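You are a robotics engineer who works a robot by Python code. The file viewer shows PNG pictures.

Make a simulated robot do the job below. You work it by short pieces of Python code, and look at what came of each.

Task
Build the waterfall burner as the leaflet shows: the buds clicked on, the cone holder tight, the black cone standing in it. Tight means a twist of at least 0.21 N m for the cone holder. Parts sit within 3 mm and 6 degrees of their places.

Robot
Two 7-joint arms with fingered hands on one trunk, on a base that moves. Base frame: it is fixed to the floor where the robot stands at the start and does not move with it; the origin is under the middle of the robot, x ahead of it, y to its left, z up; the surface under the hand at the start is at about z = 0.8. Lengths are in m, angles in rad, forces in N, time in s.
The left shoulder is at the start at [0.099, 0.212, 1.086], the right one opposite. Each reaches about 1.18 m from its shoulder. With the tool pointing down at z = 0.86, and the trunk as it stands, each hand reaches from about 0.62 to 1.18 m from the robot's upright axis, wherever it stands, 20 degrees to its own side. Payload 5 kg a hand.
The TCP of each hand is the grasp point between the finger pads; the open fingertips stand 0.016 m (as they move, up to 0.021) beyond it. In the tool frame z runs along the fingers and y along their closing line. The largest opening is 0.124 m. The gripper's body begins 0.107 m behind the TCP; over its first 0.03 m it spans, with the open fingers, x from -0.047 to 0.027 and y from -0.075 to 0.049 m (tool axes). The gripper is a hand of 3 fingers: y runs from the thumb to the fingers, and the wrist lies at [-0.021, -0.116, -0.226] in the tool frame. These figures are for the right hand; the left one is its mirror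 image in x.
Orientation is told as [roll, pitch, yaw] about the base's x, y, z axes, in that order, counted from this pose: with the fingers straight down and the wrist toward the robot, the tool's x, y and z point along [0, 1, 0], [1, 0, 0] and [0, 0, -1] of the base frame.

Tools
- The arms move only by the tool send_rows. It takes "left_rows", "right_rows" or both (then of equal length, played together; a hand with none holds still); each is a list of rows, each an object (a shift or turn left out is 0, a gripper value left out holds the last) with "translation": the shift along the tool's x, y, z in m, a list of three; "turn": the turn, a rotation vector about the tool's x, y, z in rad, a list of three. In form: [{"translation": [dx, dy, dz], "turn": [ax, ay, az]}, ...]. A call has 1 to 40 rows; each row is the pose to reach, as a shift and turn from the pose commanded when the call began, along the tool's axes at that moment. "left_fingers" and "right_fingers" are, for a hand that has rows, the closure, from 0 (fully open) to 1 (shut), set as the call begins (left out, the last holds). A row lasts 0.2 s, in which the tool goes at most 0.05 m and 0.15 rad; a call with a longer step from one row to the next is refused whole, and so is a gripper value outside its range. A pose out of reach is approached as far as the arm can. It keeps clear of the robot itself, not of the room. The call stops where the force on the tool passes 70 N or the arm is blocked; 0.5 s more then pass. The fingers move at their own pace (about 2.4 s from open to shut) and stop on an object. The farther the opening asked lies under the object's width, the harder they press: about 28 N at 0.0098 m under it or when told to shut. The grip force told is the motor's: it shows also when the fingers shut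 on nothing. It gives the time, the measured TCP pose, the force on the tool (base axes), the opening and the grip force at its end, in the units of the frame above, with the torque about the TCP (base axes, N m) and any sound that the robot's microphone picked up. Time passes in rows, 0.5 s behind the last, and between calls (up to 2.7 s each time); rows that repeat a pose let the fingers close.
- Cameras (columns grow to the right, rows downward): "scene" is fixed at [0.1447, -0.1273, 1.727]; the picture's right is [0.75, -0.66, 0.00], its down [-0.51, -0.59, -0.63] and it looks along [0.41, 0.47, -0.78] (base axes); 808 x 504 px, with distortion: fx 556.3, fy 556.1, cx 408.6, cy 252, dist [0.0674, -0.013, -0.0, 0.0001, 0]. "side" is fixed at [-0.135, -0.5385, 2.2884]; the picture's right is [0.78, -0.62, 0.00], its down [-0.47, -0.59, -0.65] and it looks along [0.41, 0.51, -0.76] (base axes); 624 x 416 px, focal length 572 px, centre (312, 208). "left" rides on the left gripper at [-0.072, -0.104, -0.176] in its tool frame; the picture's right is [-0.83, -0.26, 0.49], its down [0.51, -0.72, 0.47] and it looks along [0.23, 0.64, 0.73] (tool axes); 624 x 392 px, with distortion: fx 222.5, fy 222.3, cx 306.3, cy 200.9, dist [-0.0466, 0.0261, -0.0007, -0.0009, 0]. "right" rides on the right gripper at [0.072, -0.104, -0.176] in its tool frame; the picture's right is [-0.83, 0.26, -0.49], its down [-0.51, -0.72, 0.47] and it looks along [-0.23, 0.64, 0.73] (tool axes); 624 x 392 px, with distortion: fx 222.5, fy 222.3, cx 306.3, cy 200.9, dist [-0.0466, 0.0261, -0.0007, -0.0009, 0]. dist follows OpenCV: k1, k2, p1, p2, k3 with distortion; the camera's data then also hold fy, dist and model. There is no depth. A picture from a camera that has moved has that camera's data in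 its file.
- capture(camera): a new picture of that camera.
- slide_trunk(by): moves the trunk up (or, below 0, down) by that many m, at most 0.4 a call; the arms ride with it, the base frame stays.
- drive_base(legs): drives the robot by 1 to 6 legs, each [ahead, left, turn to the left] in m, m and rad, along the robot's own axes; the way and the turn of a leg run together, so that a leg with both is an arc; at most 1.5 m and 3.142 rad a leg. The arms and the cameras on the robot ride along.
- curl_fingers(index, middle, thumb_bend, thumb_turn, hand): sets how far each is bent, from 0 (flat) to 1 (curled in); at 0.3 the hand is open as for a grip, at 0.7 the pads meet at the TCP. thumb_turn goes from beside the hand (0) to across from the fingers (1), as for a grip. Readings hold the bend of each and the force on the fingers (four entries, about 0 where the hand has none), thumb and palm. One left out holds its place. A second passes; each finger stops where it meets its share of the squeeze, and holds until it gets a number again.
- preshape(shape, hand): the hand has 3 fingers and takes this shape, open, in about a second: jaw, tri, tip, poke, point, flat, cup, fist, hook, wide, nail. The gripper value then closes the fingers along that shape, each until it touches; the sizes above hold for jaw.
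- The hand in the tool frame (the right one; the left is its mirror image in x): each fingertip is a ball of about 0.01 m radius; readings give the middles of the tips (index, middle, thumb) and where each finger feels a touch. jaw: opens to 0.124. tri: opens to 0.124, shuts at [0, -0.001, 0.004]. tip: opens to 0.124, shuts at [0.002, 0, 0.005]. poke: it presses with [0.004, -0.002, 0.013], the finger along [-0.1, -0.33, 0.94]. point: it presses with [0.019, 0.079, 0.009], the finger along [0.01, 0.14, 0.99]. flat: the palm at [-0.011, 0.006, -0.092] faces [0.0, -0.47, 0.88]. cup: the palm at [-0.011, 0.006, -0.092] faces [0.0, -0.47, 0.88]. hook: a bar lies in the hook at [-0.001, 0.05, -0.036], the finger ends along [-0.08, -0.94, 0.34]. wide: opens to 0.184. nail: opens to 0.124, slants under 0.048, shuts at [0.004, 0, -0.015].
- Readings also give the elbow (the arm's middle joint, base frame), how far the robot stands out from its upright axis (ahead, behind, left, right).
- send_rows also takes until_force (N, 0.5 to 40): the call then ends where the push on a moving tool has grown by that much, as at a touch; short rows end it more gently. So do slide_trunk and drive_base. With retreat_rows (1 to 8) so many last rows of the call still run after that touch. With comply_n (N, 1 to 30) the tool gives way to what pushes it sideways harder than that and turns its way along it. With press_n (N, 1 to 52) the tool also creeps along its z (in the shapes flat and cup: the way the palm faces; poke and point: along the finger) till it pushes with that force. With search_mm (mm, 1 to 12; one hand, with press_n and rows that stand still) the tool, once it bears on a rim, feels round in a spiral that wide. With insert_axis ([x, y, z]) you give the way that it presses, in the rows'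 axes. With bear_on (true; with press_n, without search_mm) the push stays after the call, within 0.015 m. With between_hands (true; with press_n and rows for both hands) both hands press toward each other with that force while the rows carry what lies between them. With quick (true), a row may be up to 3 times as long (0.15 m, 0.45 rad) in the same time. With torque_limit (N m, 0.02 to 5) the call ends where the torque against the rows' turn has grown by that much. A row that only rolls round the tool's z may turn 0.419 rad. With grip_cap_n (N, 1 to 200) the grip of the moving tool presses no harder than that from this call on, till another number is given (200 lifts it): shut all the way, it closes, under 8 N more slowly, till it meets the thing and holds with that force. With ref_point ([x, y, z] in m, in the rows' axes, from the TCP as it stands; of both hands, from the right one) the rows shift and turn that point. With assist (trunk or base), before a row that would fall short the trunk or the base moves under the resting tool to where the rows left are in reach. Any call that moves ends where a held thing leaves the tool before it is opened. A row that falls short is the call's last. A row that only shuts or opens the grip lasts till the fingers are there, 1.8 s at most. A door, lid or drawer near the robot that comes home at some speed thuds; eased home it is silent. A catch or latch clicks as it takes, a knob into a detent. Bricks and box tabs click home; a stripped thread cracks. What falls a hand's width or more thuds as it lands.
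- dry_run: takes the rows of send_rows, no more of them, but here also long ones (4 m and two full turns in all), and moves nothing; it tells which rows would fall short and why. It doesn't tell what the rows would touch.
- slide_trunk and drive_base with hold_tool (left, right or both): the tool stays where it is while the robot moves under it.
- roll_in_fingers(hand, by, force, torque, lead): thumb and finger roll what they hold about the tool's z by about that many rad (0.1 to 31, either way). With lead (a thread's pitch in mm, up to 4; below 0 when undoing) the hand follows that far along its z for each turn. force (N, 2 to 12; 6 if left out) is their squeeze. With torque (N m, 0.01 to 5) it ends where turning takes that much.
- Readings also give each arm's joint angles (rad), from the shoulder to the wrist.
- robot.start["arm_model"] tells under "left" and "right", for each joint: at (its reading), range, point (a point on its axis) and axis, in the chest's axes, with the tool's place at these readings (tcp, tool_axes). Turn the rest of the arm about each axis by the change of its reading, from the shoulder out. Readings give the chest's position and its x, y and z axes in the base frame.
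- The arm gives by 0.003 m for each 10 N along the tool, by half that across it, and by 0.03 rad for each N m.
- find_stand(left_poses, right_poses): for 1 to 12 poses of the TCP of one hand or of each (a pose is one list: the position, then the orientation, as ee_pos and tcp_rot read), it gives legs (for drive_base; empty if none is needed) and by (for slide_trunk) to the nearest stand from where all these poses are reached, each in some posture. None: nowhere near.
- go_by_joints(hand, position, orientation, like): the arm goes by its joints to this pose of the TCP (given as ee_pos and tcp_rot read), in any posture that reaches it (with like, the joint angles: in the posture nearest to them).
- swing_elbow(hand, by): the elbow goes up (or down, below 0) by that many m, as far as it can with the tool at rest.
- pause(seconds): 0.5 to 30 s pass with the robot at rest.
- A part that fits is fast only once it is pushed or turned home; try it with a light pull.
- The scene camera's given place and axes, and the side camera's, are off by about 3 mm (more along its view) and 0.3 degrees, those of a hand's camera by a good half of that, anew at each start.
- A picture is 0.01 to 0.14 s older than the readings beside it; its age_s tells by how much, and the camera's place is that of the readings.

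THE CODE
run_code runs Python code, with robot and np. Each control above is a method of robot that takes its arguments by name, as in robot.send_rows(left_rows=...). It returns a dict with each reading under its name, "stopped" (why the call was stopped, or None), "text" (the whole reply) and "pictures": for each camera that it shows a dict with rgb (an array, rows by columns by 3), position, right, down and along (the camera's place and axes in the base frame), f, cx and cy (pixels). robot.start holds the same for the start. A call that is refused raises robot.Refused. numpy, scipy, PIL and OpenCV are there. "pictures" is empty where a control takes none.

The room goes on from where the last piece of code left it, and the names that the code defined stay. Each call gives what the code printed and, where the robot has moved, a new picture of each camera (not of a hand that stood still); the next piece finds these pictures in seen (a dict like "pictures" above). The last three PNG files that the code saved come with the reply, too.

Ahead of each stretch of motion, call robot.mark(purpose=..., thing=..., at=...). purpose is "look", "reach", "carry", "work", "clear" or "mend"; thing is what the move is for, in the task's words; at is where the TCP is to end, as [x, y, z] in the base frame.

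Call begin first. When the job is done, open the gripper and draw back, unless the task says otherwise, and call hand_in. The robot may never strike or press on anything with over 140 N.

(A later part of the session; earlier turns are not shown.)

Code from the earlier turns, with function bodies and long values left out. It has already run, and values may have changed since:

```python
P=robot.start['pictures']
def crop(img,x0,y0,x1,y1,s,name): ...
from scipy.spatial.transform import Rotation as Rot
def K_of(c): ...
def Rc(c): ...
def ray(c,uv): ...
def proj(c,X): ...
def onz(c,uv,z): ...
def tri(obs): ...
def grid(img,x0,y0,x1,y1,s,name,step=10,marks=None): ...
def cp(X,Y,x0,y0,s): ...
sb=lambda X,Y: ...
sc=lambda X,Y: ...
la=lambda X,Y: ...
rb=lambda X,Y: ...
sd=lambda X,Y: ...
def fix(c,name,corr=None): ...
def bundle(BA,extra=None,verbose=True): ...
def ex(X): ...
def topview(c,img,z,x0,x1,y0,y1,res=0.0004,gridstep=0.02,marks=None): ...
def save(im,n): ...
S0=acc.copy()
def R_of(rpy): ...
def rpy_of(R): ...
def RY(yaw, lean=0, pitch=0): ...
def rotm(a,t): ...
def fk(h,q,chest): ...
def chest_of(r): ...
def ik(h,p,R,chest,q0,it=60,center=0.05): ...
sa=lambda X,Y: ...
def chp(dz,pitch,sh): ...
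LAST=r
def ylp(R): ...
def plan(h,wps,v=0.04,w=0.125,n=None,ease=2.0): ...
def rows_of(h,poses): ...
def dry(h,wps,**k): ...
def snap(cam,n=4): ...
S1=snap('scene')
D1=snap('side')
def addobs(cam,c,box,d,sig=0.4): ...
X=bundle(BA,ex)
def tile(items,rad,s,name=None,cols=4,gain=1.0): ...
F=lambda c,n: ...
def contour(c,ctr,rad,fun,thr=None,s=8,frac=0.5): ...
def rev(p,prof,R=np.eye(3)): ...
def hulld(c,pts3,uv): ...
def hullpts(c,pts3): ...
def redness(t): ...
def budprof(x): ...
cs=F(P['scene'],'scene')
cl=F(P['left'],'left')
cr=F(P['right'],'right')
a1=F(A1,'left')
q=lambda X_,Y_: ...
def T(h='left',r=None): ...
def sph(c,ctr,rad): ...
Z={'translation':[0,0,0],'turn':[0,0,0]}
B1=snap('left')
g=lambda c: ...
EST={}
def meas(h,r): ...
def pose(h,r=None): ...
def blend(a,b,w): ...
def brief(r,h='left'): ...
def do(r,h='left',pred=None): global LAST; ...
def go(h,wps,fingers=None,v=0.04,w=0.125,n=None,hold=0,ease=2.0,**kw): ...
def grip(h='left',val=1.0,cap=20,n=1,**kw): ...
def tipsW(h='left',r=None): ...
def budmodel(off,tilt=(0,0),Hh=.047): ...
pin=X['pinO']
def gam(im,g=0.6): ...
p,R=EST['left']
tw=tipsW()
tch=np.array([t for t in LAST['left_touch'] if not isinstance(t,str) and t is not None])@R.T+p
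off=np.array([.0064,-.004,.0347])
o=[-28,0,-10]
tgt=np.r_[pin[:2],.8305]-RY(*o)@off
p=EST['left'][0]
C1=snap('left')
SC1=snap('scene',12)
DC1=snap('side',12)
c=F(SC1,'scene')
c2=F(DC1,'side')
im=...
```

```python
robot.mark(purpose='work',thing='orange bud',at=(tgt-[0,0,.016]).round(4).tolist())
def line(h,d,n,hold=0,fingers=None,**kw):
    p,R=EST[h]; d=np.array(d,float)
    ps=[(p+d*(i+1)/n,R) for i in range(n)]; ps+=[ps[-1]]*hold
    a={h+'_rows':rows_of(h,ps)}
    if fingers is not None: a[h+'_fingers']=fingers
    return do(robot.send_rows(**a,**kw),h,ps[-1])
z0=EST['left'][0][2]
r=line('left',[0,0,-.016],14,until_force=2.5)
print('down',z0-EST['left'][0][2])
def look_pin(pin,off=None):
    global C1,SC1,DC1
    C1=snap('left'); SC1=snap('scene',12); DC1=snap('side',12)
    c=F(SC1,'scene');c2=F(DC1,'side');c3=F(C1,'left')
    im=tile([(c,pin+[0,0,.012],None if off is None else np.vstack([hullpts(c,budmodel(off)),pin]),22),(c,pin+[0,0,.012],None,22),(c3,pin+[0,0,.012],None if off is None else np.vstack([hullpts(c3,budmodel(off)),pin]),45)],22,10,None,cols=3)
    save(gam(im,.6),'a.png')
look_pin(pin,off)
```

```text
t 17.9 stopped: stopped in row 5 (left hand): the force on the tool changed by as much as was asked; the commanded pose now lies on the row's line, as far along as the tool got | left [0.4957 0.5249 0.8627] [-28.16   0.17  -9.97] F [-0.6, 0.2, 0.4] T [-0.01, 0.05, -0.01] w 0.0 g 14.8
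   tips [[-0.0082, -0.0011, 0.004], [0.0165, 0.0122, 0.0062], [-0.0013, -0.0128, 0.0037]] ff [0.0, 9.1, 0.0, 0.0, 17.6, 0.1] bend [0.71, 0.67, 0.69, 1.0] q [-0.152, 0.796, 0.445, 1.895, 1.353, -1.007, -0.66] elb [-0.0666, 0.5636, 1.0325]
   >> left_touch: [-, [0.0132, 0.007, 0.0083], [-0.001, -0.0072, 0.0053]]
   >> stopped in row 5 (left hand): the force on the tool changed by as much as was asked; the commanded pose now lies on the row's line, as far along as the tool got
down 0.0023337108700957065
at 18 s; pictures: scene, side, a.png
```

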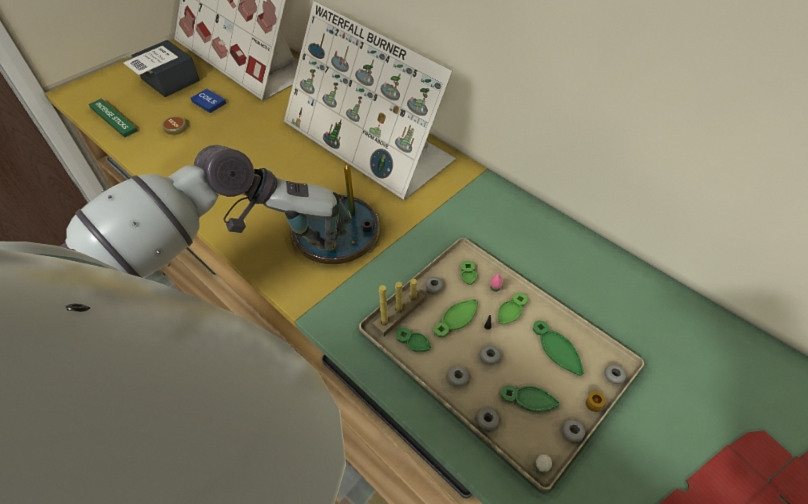

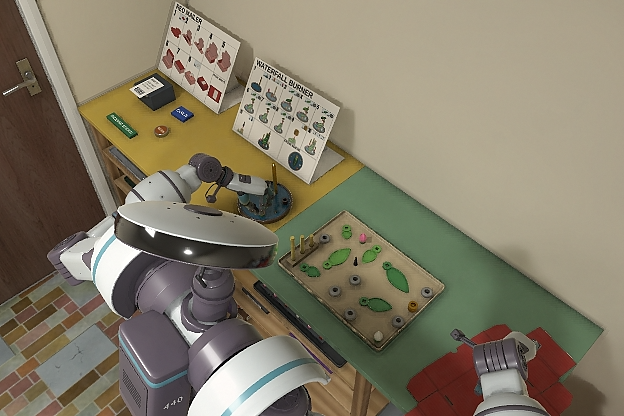

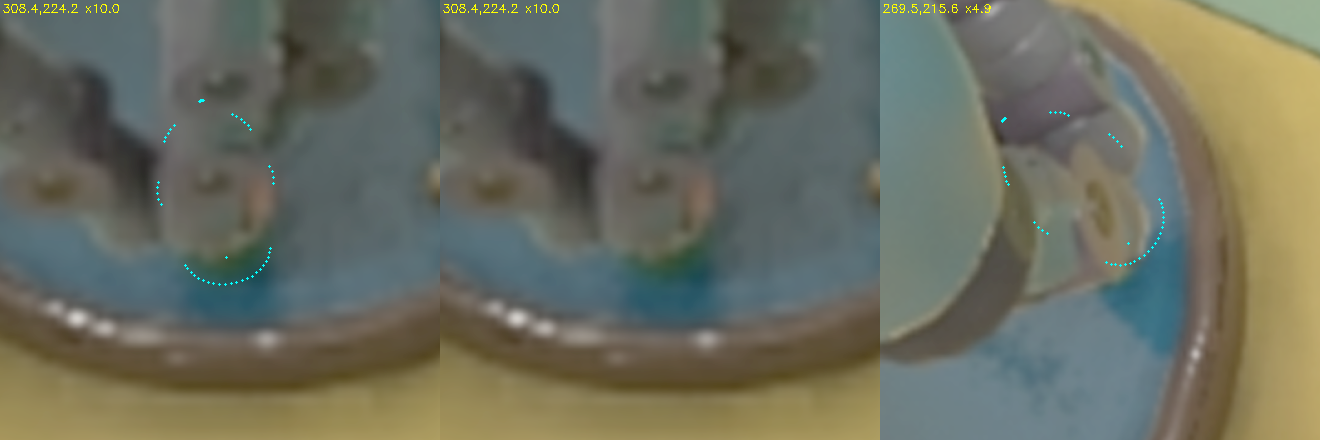

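```python
ZF=0.8144
def mir(Q): Q=np.array(Q,float).copy(); Q[...,2]=2*ZF-Q[...,2]; return Q
C1=snap('left',16); c3=F(C1,'left')
p,R=EST['left']
def budm(bot,top):
    a=top-bot;a/=np.linalg.norm(a); rv=np.cross([0,0,1],a)
    return rev(bot,[(.009,0),(.009,.008),(.0118,.021),(.009,.034),(.0005,.047)],Rot.from_rotvec(rv).as_matrix())
pinch=p+R@np.array([.0063,0,.0068])
ims=[]
for ox,oz in [(.0064,.0347),(.012,.038)]:
    m=budm(p+R@np.array([ox,-.004,oz]),pinch)
    ims.append((c3,pin,np.vstack([hullpts(c3,m),hullpts(c3,mir(m)),pin,mir(pin)]),36))
im=tile([(c3,pin,None,36)]+ims,36,6.2,None,cols=3)
save(gam(im,.7),'a.png')
t=tile([(c3,pin,None,36)],36,12,None).astype(float)
save(np.clip((t[...,2]-t[...,0])*4+0,0,255).astype(np.uint8),'b.png')
```

```text
at 18 s; pictures: a.png, b.png
```

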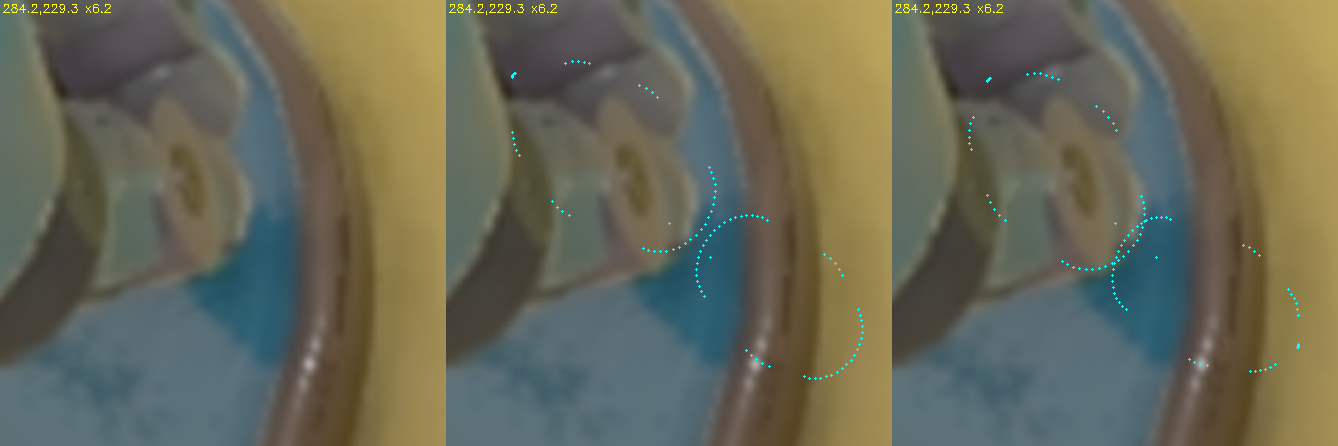

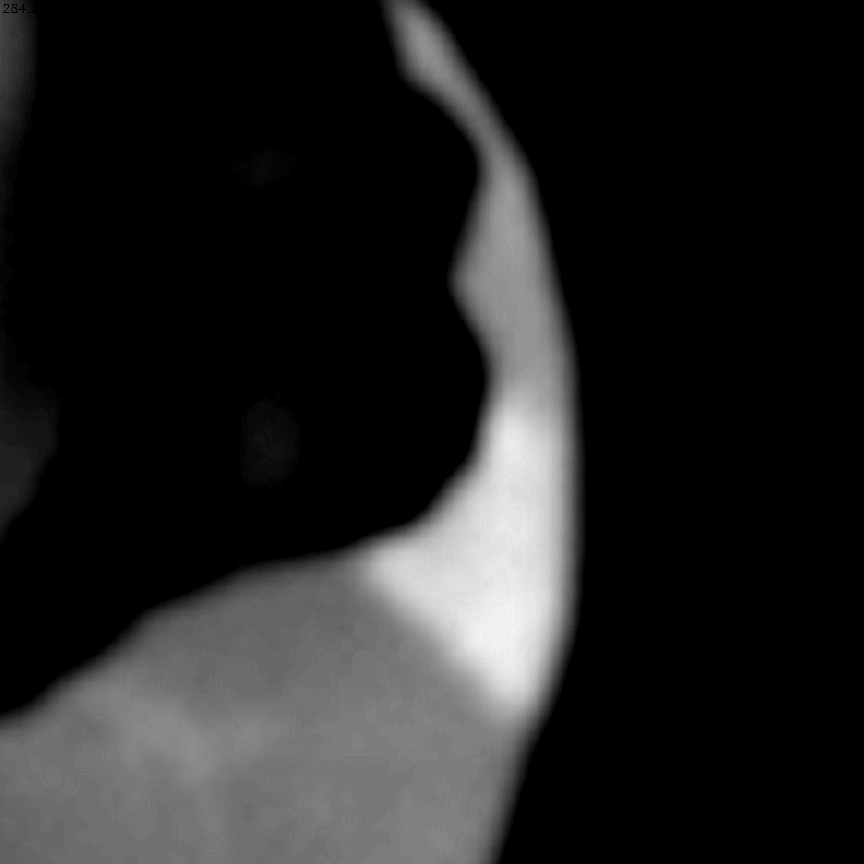

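```python
off=np.array([.012,-.004,.038])
o=[-28,9,-9]
tgt=np.r_[pin[:2],.829]-RY(*o)@off
robot.mark(purpose='mend',thing='orange bud',at=tgt.round(4).tolist())
p=EST['left'][0]
r=go('left',[(p+[0,0,.004],[-28,1,-10]),(tgt,o)],n=4,ease=1,hold=2)
look_pin(pin,off)
```

```text
t 19.2 stopped: None | left [0.4984 0.5287 0.8674] [-28.09   9.    -9.17] F [-0.1, 0.4, 0.0] T [0.01, -0.02, -0.02] w 0.0 g 8.6
   tips [[-0.0076, -0.0003, 0.004], [0.0165, 0.0122, 0.0062], [-0.0007, -0.0139, 0.0031]] ff [0.0, 8.0, 0.1, 0.0, 12.6, 0.1] bend [0.71, 0.67, 0.69, 1.0] q [-0.099, 0.831, 0.428, 1.812, 1.482, -1.091, -0.635] elb [-0.046, 0.5772, 1.0384]
   >> left_mean force: [-0.21, -0.37, -0.18]
   >> left_touch: [-, [0.0127, 0.0069, 0.0079], [0.0009, -0.0073, 0.0065]]
at 19 s; pictures: scene, left, side, a.png
```

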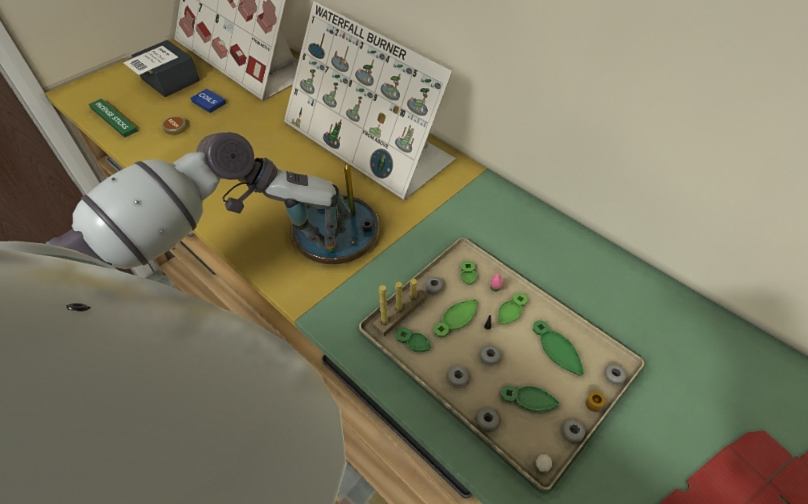

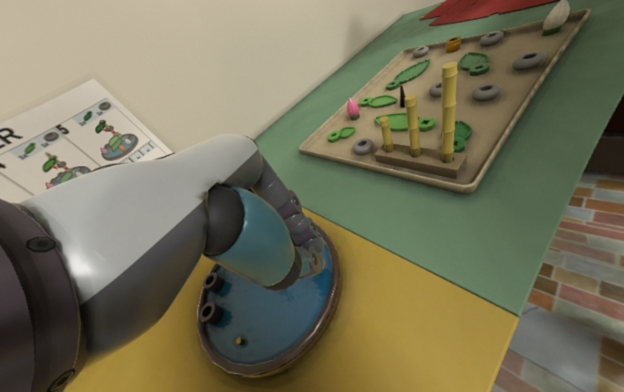

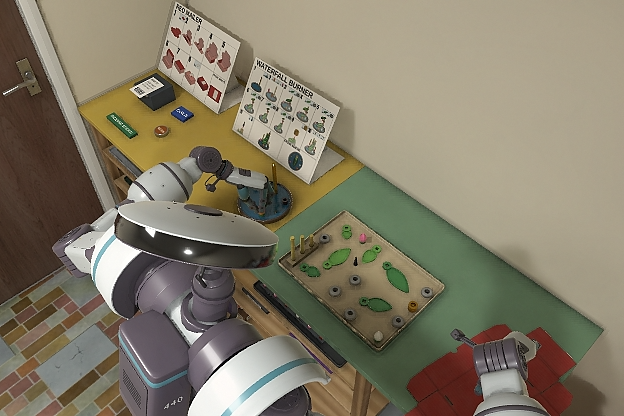

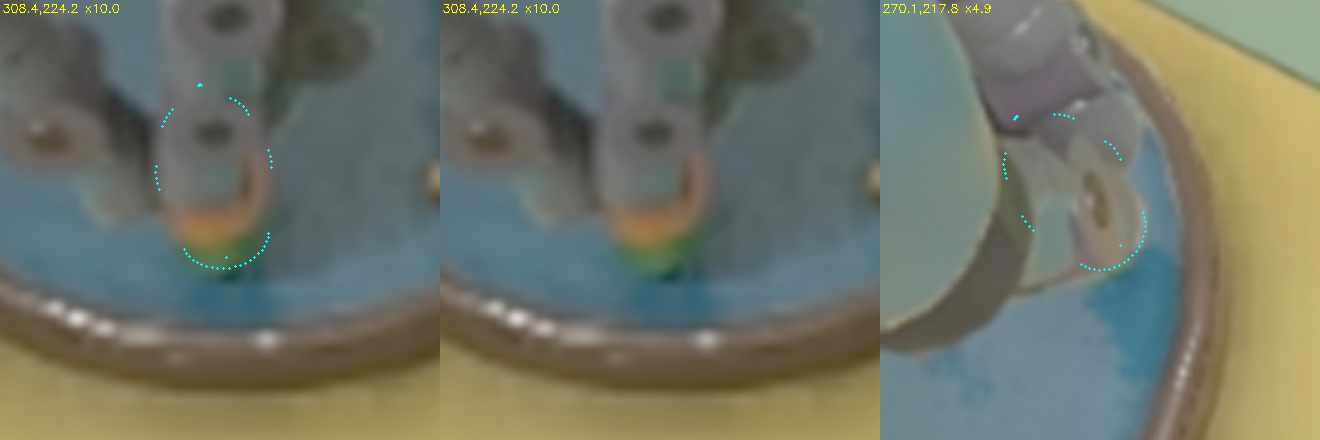

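```python
robot.mark(purpose='work',thing='orange bud',at=(tgt-[0,0,.015]).round(4).tolist())
z0=EST['left'][0][2]
r=line('left',[0,0,-.016],14,until_force=4)
print('down',z0-EST['left'][0][2])
look_pin(pin,off)
```

```text
t 22.4 stopped: stopped in row 13 (left hand): the force on the tool changed by as much as was asked; the commanded pose now lies on the row's line, as far along as the tool got | left [0.4982 0.5271 0.8553] [-28.07   8.88  -9.16] F [0.4, 0.5, 0.7] T [0.01, -0.03, 0.02] w 0.0 g 16.1
   tips [[-0.0077, -0.0018, 0.0031], [0.0154, 0.0131, 0.0052], [0.0002, -0.014, 0.0038]] ff [0.0, 11.7, 0.1, 0.0, 20.7, 0.0] bend [0.71, 0.67, 0.69, 1.0] q [-0.094, 0.822, 0.415, 1.796, 1.477, -1.08, -0.653] elb [-0.0475, 0.5719, 1.0369]
   >> left_touch: [-, [0.0127, 0.0076, 0.0082], [0.0002, -0.0071, 0.0065]]
   >> stopped in row 13 (left hand): the force on the tool changed by as much as was asked; the commanded pose now lies on the row's line, as far along as the tool got
down 0.012682660689420366
at 22 s; pictures: scene, left, side, a.png
```

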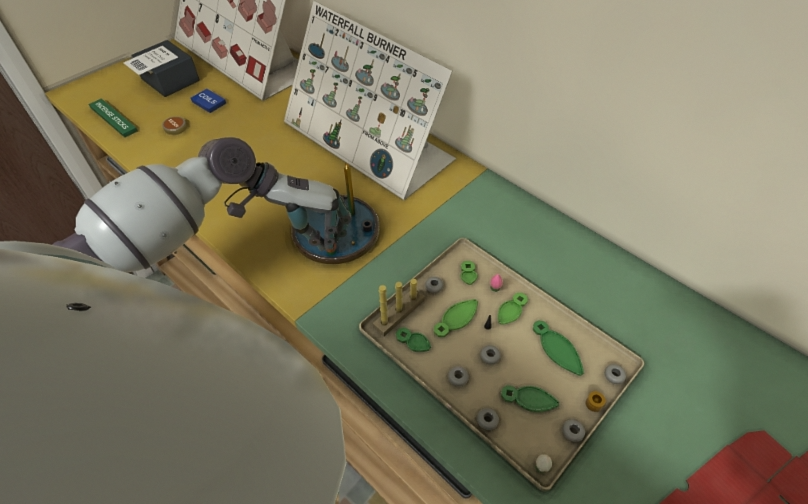

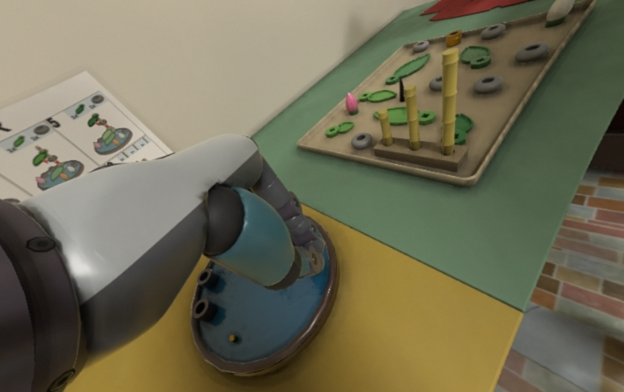

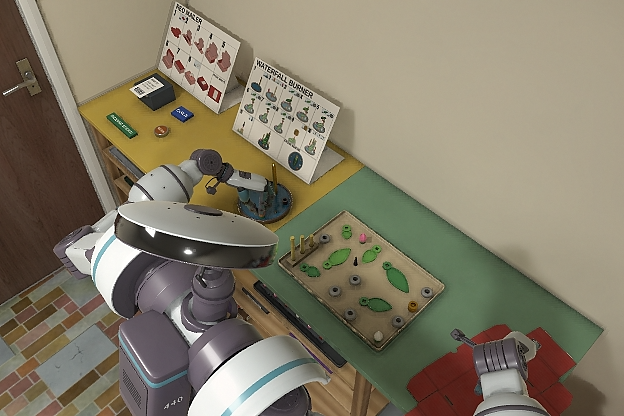

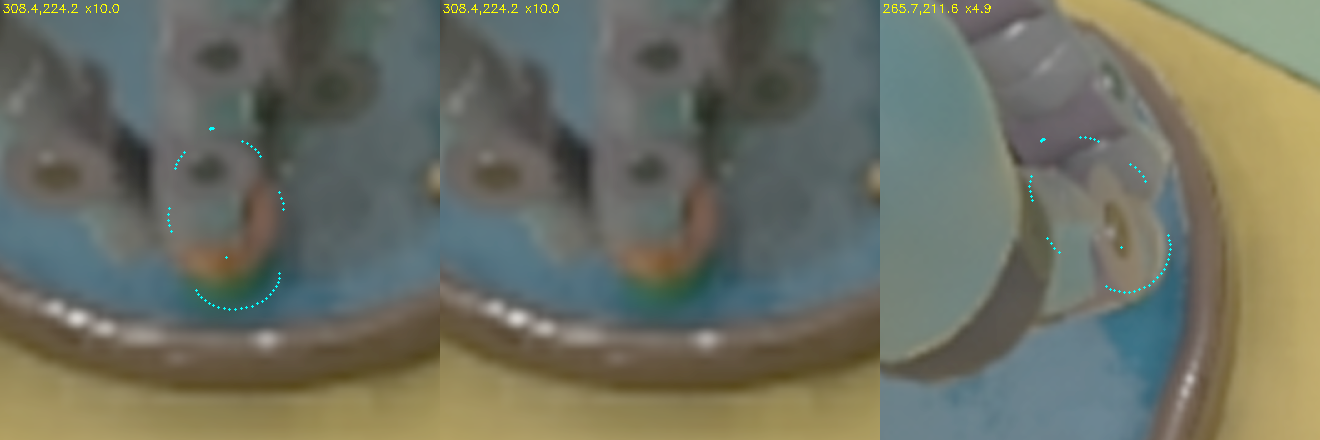

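```python
def downax(h): return (EST[h][1].T@np.array([0,0,-1.])).tolist()
z0=EST['left'][0][2]
r=do(robot.send_rows(left_rows=[Z]*6,press_n=15,insert_axis=downax('left')))
print('down',z0-EST['left'][0][2])
look_pin(pin,off)
```

```text
t 23.8 stopped: None | left [0.4984 0.5276 0.8533] [-28.35   8.59  -9.45] F [-0.4, -3.5, 14.3] T [0.1, -0.05, -0.08] w 0.0 g 19.3
   tips [[-0.0109, -0.0019, 0.0024], [0.0152, 0.014, 0.0064], [-0.0012, -0.0132, 0.0041]] ff [0.1, 15.6, 0.0, 0.1, 24.7, 0.1] bend [0.72, 0.66, 0.69, 1.0] q [-0.093, 0.819, 0.41, 1.791, 1.478, -1.075, -0.665] elb [-0.0449, 0.5719, 1.0332]
   >> left_mean force: [-0.36, -3.96, 10.44]
   >> left_touch: [-, [0.0123, 0.0081, 0.0092], [-0.0012, -0.0074, 0.0062]]
   >> heard: snap
down 0.0020000000000000018
at 24 s; pictures: scene, side, a.png
```

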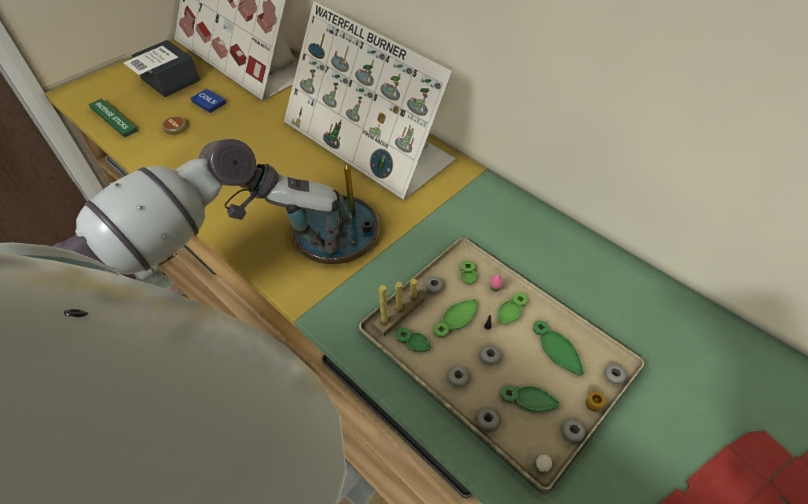

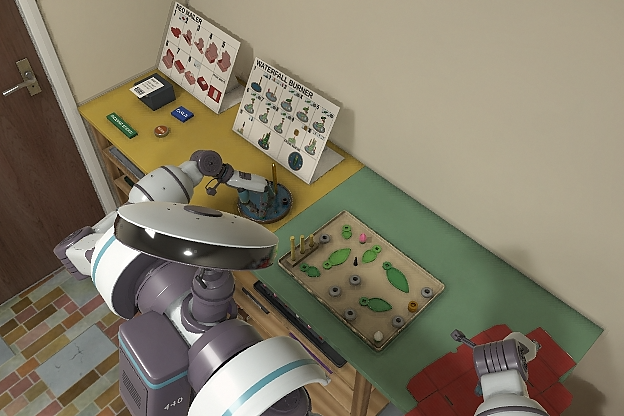

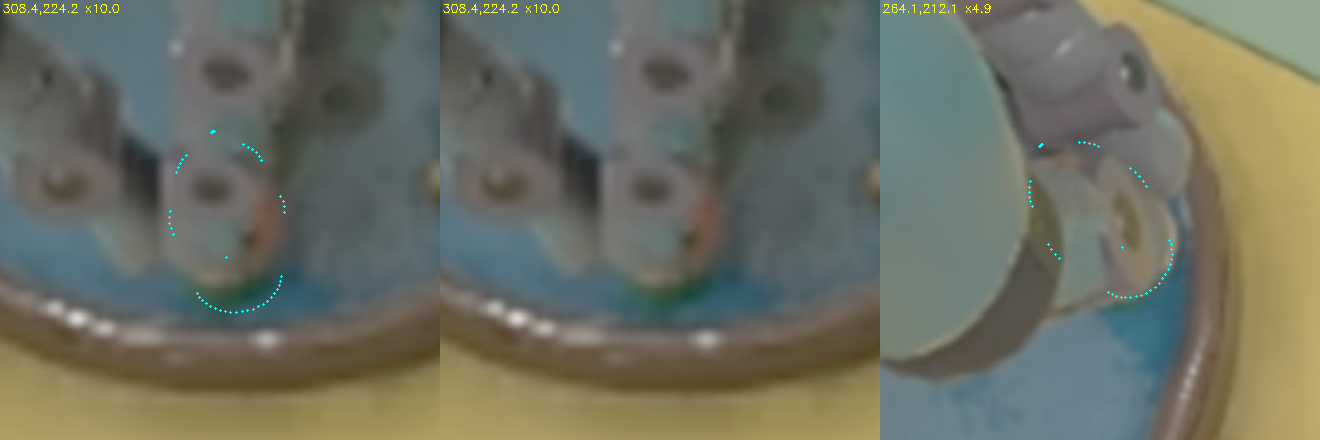

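```python
z0=EST['left'][0][2]
r=line('left',[0,0,.002],3,hold=2)
print('up',EST['left'][0][2]-z0)
```

```text
t 24.9 stopped: None | left [0.4985 0.5276 0.8534] [-28.26   8.71  -9.45] F [-0.7, -3.3, 11.7] T [0.08, -0.04, -0.04] w 0.0 g 19.5
   tips [[-0.0109, -0.0019, 0.0024], [0.0152, 0.014, 0.0064], [-0.0018, -0.0122, 0.0048]] ff [0.0, 14.8, 0.1, 0.0, 24.2, 0.0] bend [0.72, 0.66, 0.69, 1.0] q [-0.093, 0.819, 0.41, 1.792, 1.477, -1.077, -0.663] elb [-0.0472, 0.572, 1.0337]
   >> left_mean force: [-0.74, -3.66, 12.15]
   >> left_touch: [-, [0.0119, 0.0087, 0.0078], [-0.0015, -0.0066, 0.0059]]
up 0.0010499999999999954
at 25 s; pictures: scene, side
```

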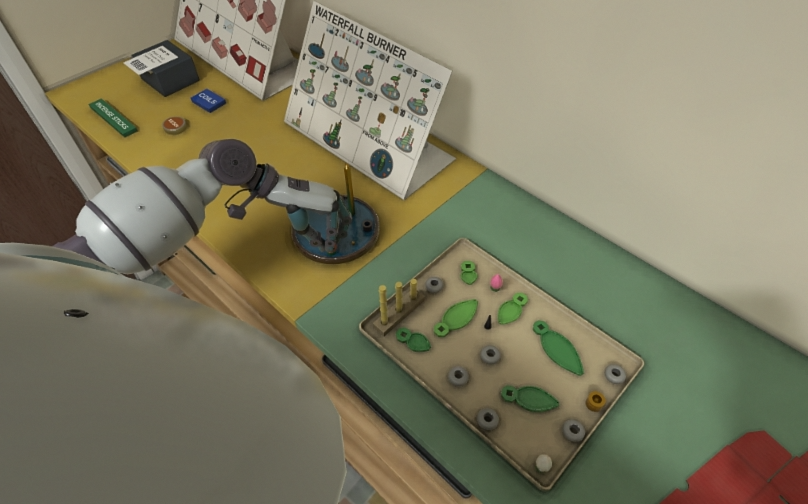

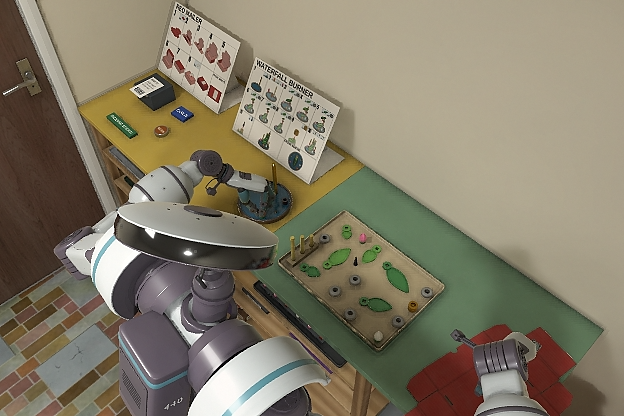

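```python
r=line('left',[0,0,.005],4,hold=2)
```

```text
t 26.2 stopped: None | left [0.4985 0.5272 0.8549] [-28.25   8.82  -9.28] F [1.1, -3.9, 1.7] T [0.02, -0.02, -0.05] w 0.0 g 19.8
   tips [[-0.0109, -0.0019, 0.0024], [0.0147, 0.014, 0.007], [-0.0002, -0.0135, 0.0039]] ff [0.0, 12.2, 0.1, 0.0, 19.7, 0.0] bend [0.72, 0.66, 0.69, 1.0] q [-0.094, 0.82, 0.412, 1.794, 1.478, -1.079, -0.658] elb [-0.0474, 0.5719, 1.0368]
   >> left_mean force: [0.36, -3.81, 1.45]
   >> left_touch: [-, [0.0124, 0.0085, 0.008], [-0.0009, -0.0073, 0.0045]]
at 26 s; pictures: scene, side
```

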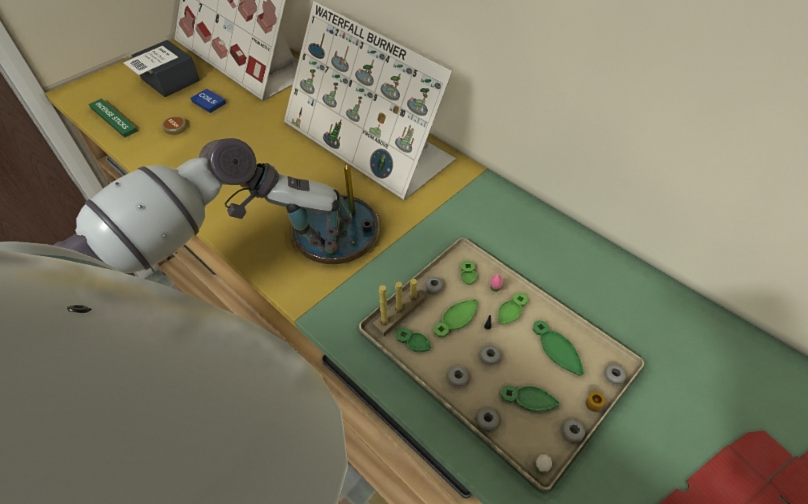

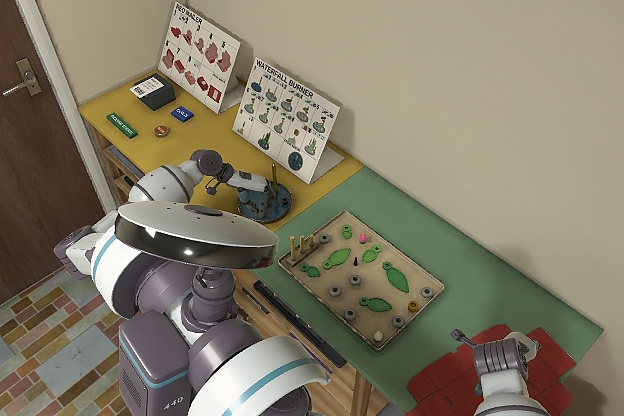

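```python
r=line('left',[0,-.001,.002],2,hold=2)
```

```text
t 27.1 stopped: None | left [0.4983 0.5271 0.8554] [-28.1    8.88  -9.34] F [2.2, -2.6, -2.2] T [-0.01, -0.04, -0.02] w 0.0 g 20.1
   tips [[-0.0109, -0.0019, 0.0024], [0.0147, 0.014, 0.007], [-0.0002, -0.0135, 0.0039]] ff [0.0, 11.6, 0.0, 0.0, 17.2, 0.0] bend [0.72, 0.66, 0.69, 1.0] q [-0.096, 0.82, 0.414, 1.798, 1.477, -1.08, -0.654] elb [-0.0493, 0.5696, 1.0359]
   >> left_mean force: [2.03, -2.53, -2.14]
   >> left_touch: [-, [0.0119, 0.0075, 0.0084], [-0.0018, -0.0056, 0.0048]]
at 27 s; pictures: scene, side
```

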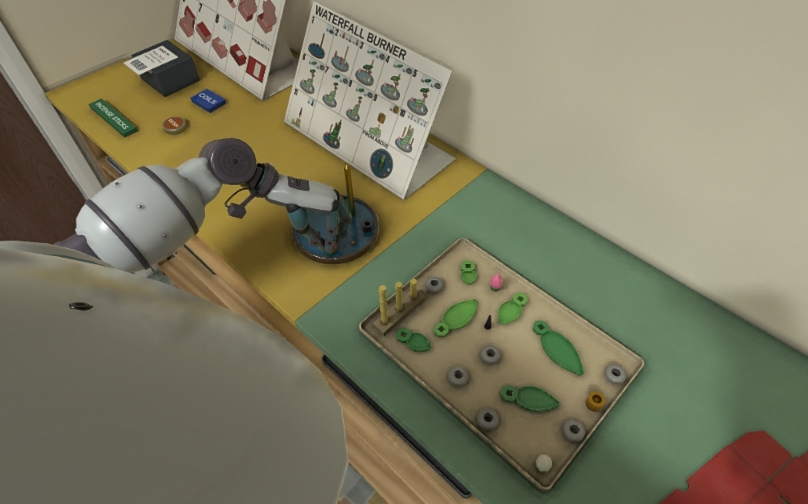

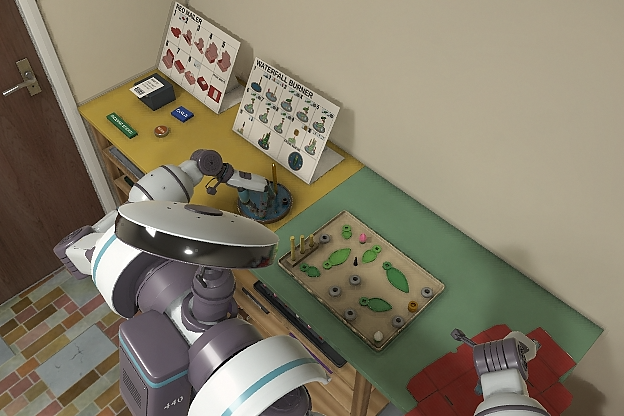

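```python
print('corner',tri([(cs,sb(445,54)[1]),(cl,la(411,583)[1]),(cr,rb(470,74)[1])]))
print('corner',tri([(cs,sb(43,403)[1]),(cl,la(912,993)[1]),(a1,cp(478,1022,200,130,4))]))
s1=F(S1,'scene'); d1=F(D1,'side')
C1=snap('left'); c3=F(C1,'left')
wb=np.array([.501,-.040,0])
prof=[(.009,.804),(.009,.812),(.0118,.825),(.009,.838),(.0005,.851)]
tile([(c,[wb[0],wb[1],.828],hullpts(c,rev(wb,prof)),rr) for c,rr in [(s1,22),(d1,16),(c3,35)]],22,10,'a.png',cols=3);
save(topview(s1,s1['rgb'],0.816,0.44,0.62,-0.10,0.12,res=0.00025),'b.png')
```

```text
corner (array([0.7345, 0.3825, 0.815 ]), [array([ 0.24, -0.01]), array([-0.17, -0.06]), array([-0.38,  0.32])])
corner (array([0.4367, 0.3514, 0.8135]), [array([-0.82,  0.95]), array([ 0.24, -0.71]), array([-1.17, -1.6 ])])
at 27 s; pictures: a.png, b.png
```

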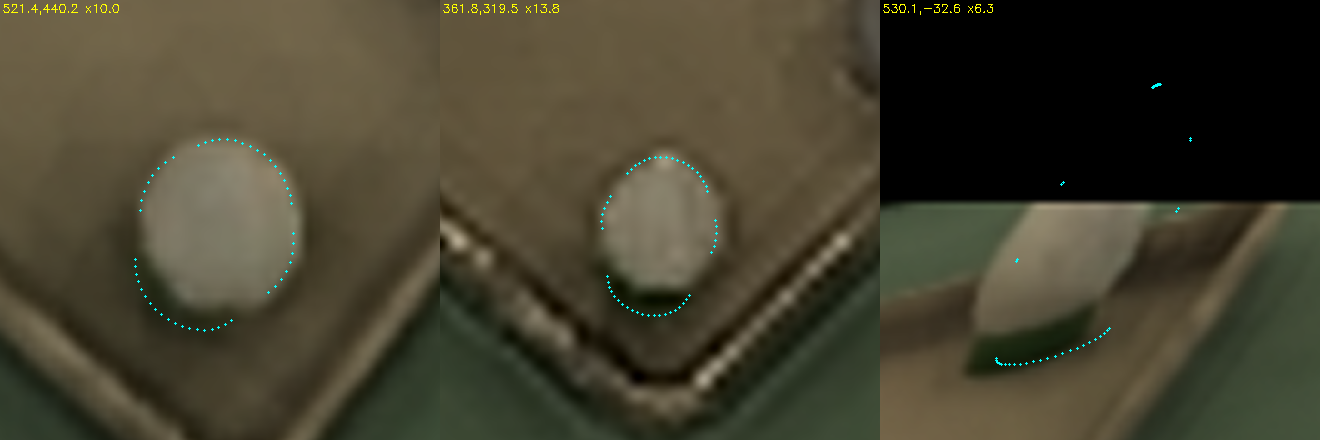

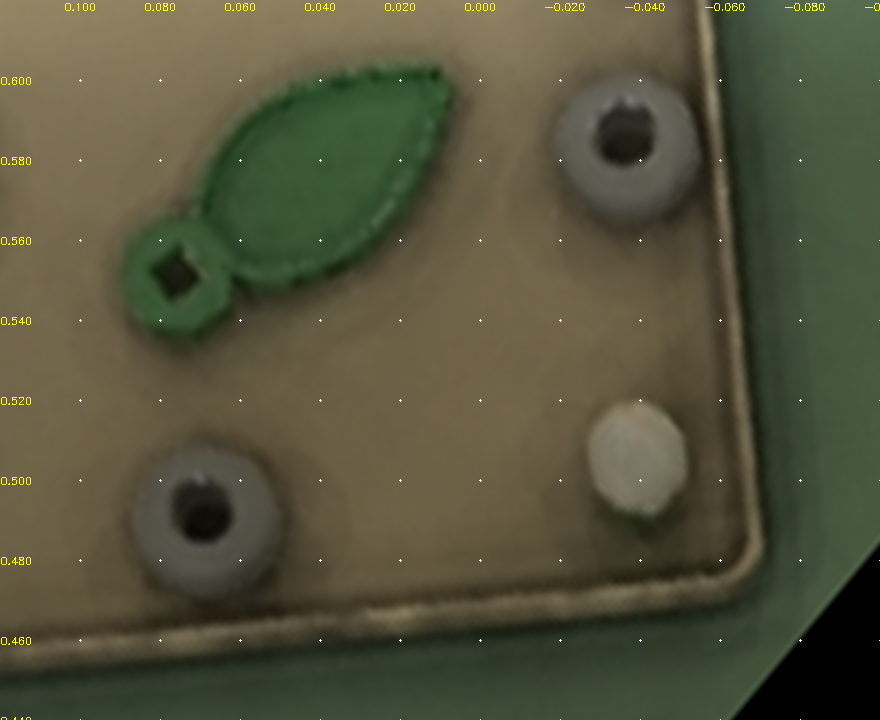

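```python
robot.mark(purpose='clear',thing='orange bud',at=[0.498,0.52,0.92])
r=grip(val=0.62,cap=None,n=1)
robot.mark(purpose='reach',thing='white bud',at=[0.5015,-0.04,0.83])
p=EST['left'][0]
r=go('left',[(p+[0,0,.05],[-28,6,-6]),([.51,.44,.975],[-28,0,0]),([.52,.27,.985],[-28]),([.505,.0,.93],[-28]),([.5015,-.04,.895],[-28])],v=0.042)
r=do(robot.preshape(shape='tip',hand='left'),'left',EST['left'])
A2=snap('left'); S2=snap('scene',8)
crop(A2['rgb'],200,130,500,392,4,'a.png')
crop(S2['rgb'],280,150,400,275,8,'b.png')
```

```text
t 29.0 stopped: None | left [0.4983 0.5281 0.8562] [-27.96   8.88  -9.22] F [1.2, 0.3, -0.1] T [-0.01, 0.01, -0.02] w 0.0475 g 0.0
   tips [[-0.0089, 0.0332, 0.0052], [0.0143, 0.0337, 0.0052], [0.0003, -0.0351, 0.004]] ff [0.0, 0.0, 0.1, 0.1, 0.0, 0.1] bend [0.55, 0.55, 0.55, 1.0] q [-0.096, 0.822, 0.415, 1.798, 1.477, -1.08, -0.653] elb [-0.0476, 0.5707, 1.0347]
   >> left_mean force: [0.45, -0.7, -0.35]
t 33.1 stopped: None | left [ 0.5017 -0.0386  0.8957] [-28.13   0.23  -0.  ] F [-0.4, -0.7, -0.5] T [0.0, 0.01, -0.02] w 0.0471 g 0.0
   tips [[-0.0089, 0.0332, 0.0052], [0.0143, 0.0337, 0.0052], [0.0002, -0.034, 0.0036]] ff [0.0, 0.0, 0.0, 0.0, 0.1, 0.0] bend [0.55, 0.55, 0.56, 1.0] q [0.583, 0.384, -0.782, 2.232, 0.255, -1.55, 0.482] elb [0.1989, 0.365, 0.9195]
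t 34.0 stopped: None | left [ 0.5015 -0.0391  0.8956] [-28.13   0.23  -0.  ] F [0.0, 0.1, -1.4] T [0.0, -0.02, 0.01] w 0.1225 g 0.1
   tips [[0.0002, 0.0703, 0.0031], [0.0129, -0.0049, -0.0528], [0.0003, -0.0721, 0.0025]] ff [0.1, 0.1, 0.0, 0.0, 0.0, 0.0] bend [0.3, 0.91, 0.3, 0.97] q [0.583, 0.384, -0.782, 2.232, 0.255, -1.548, 0.482] elb [0.1973, 0.366, 0.92]
at 34 s; pictures: scene, left, side, a.png, b.png
```

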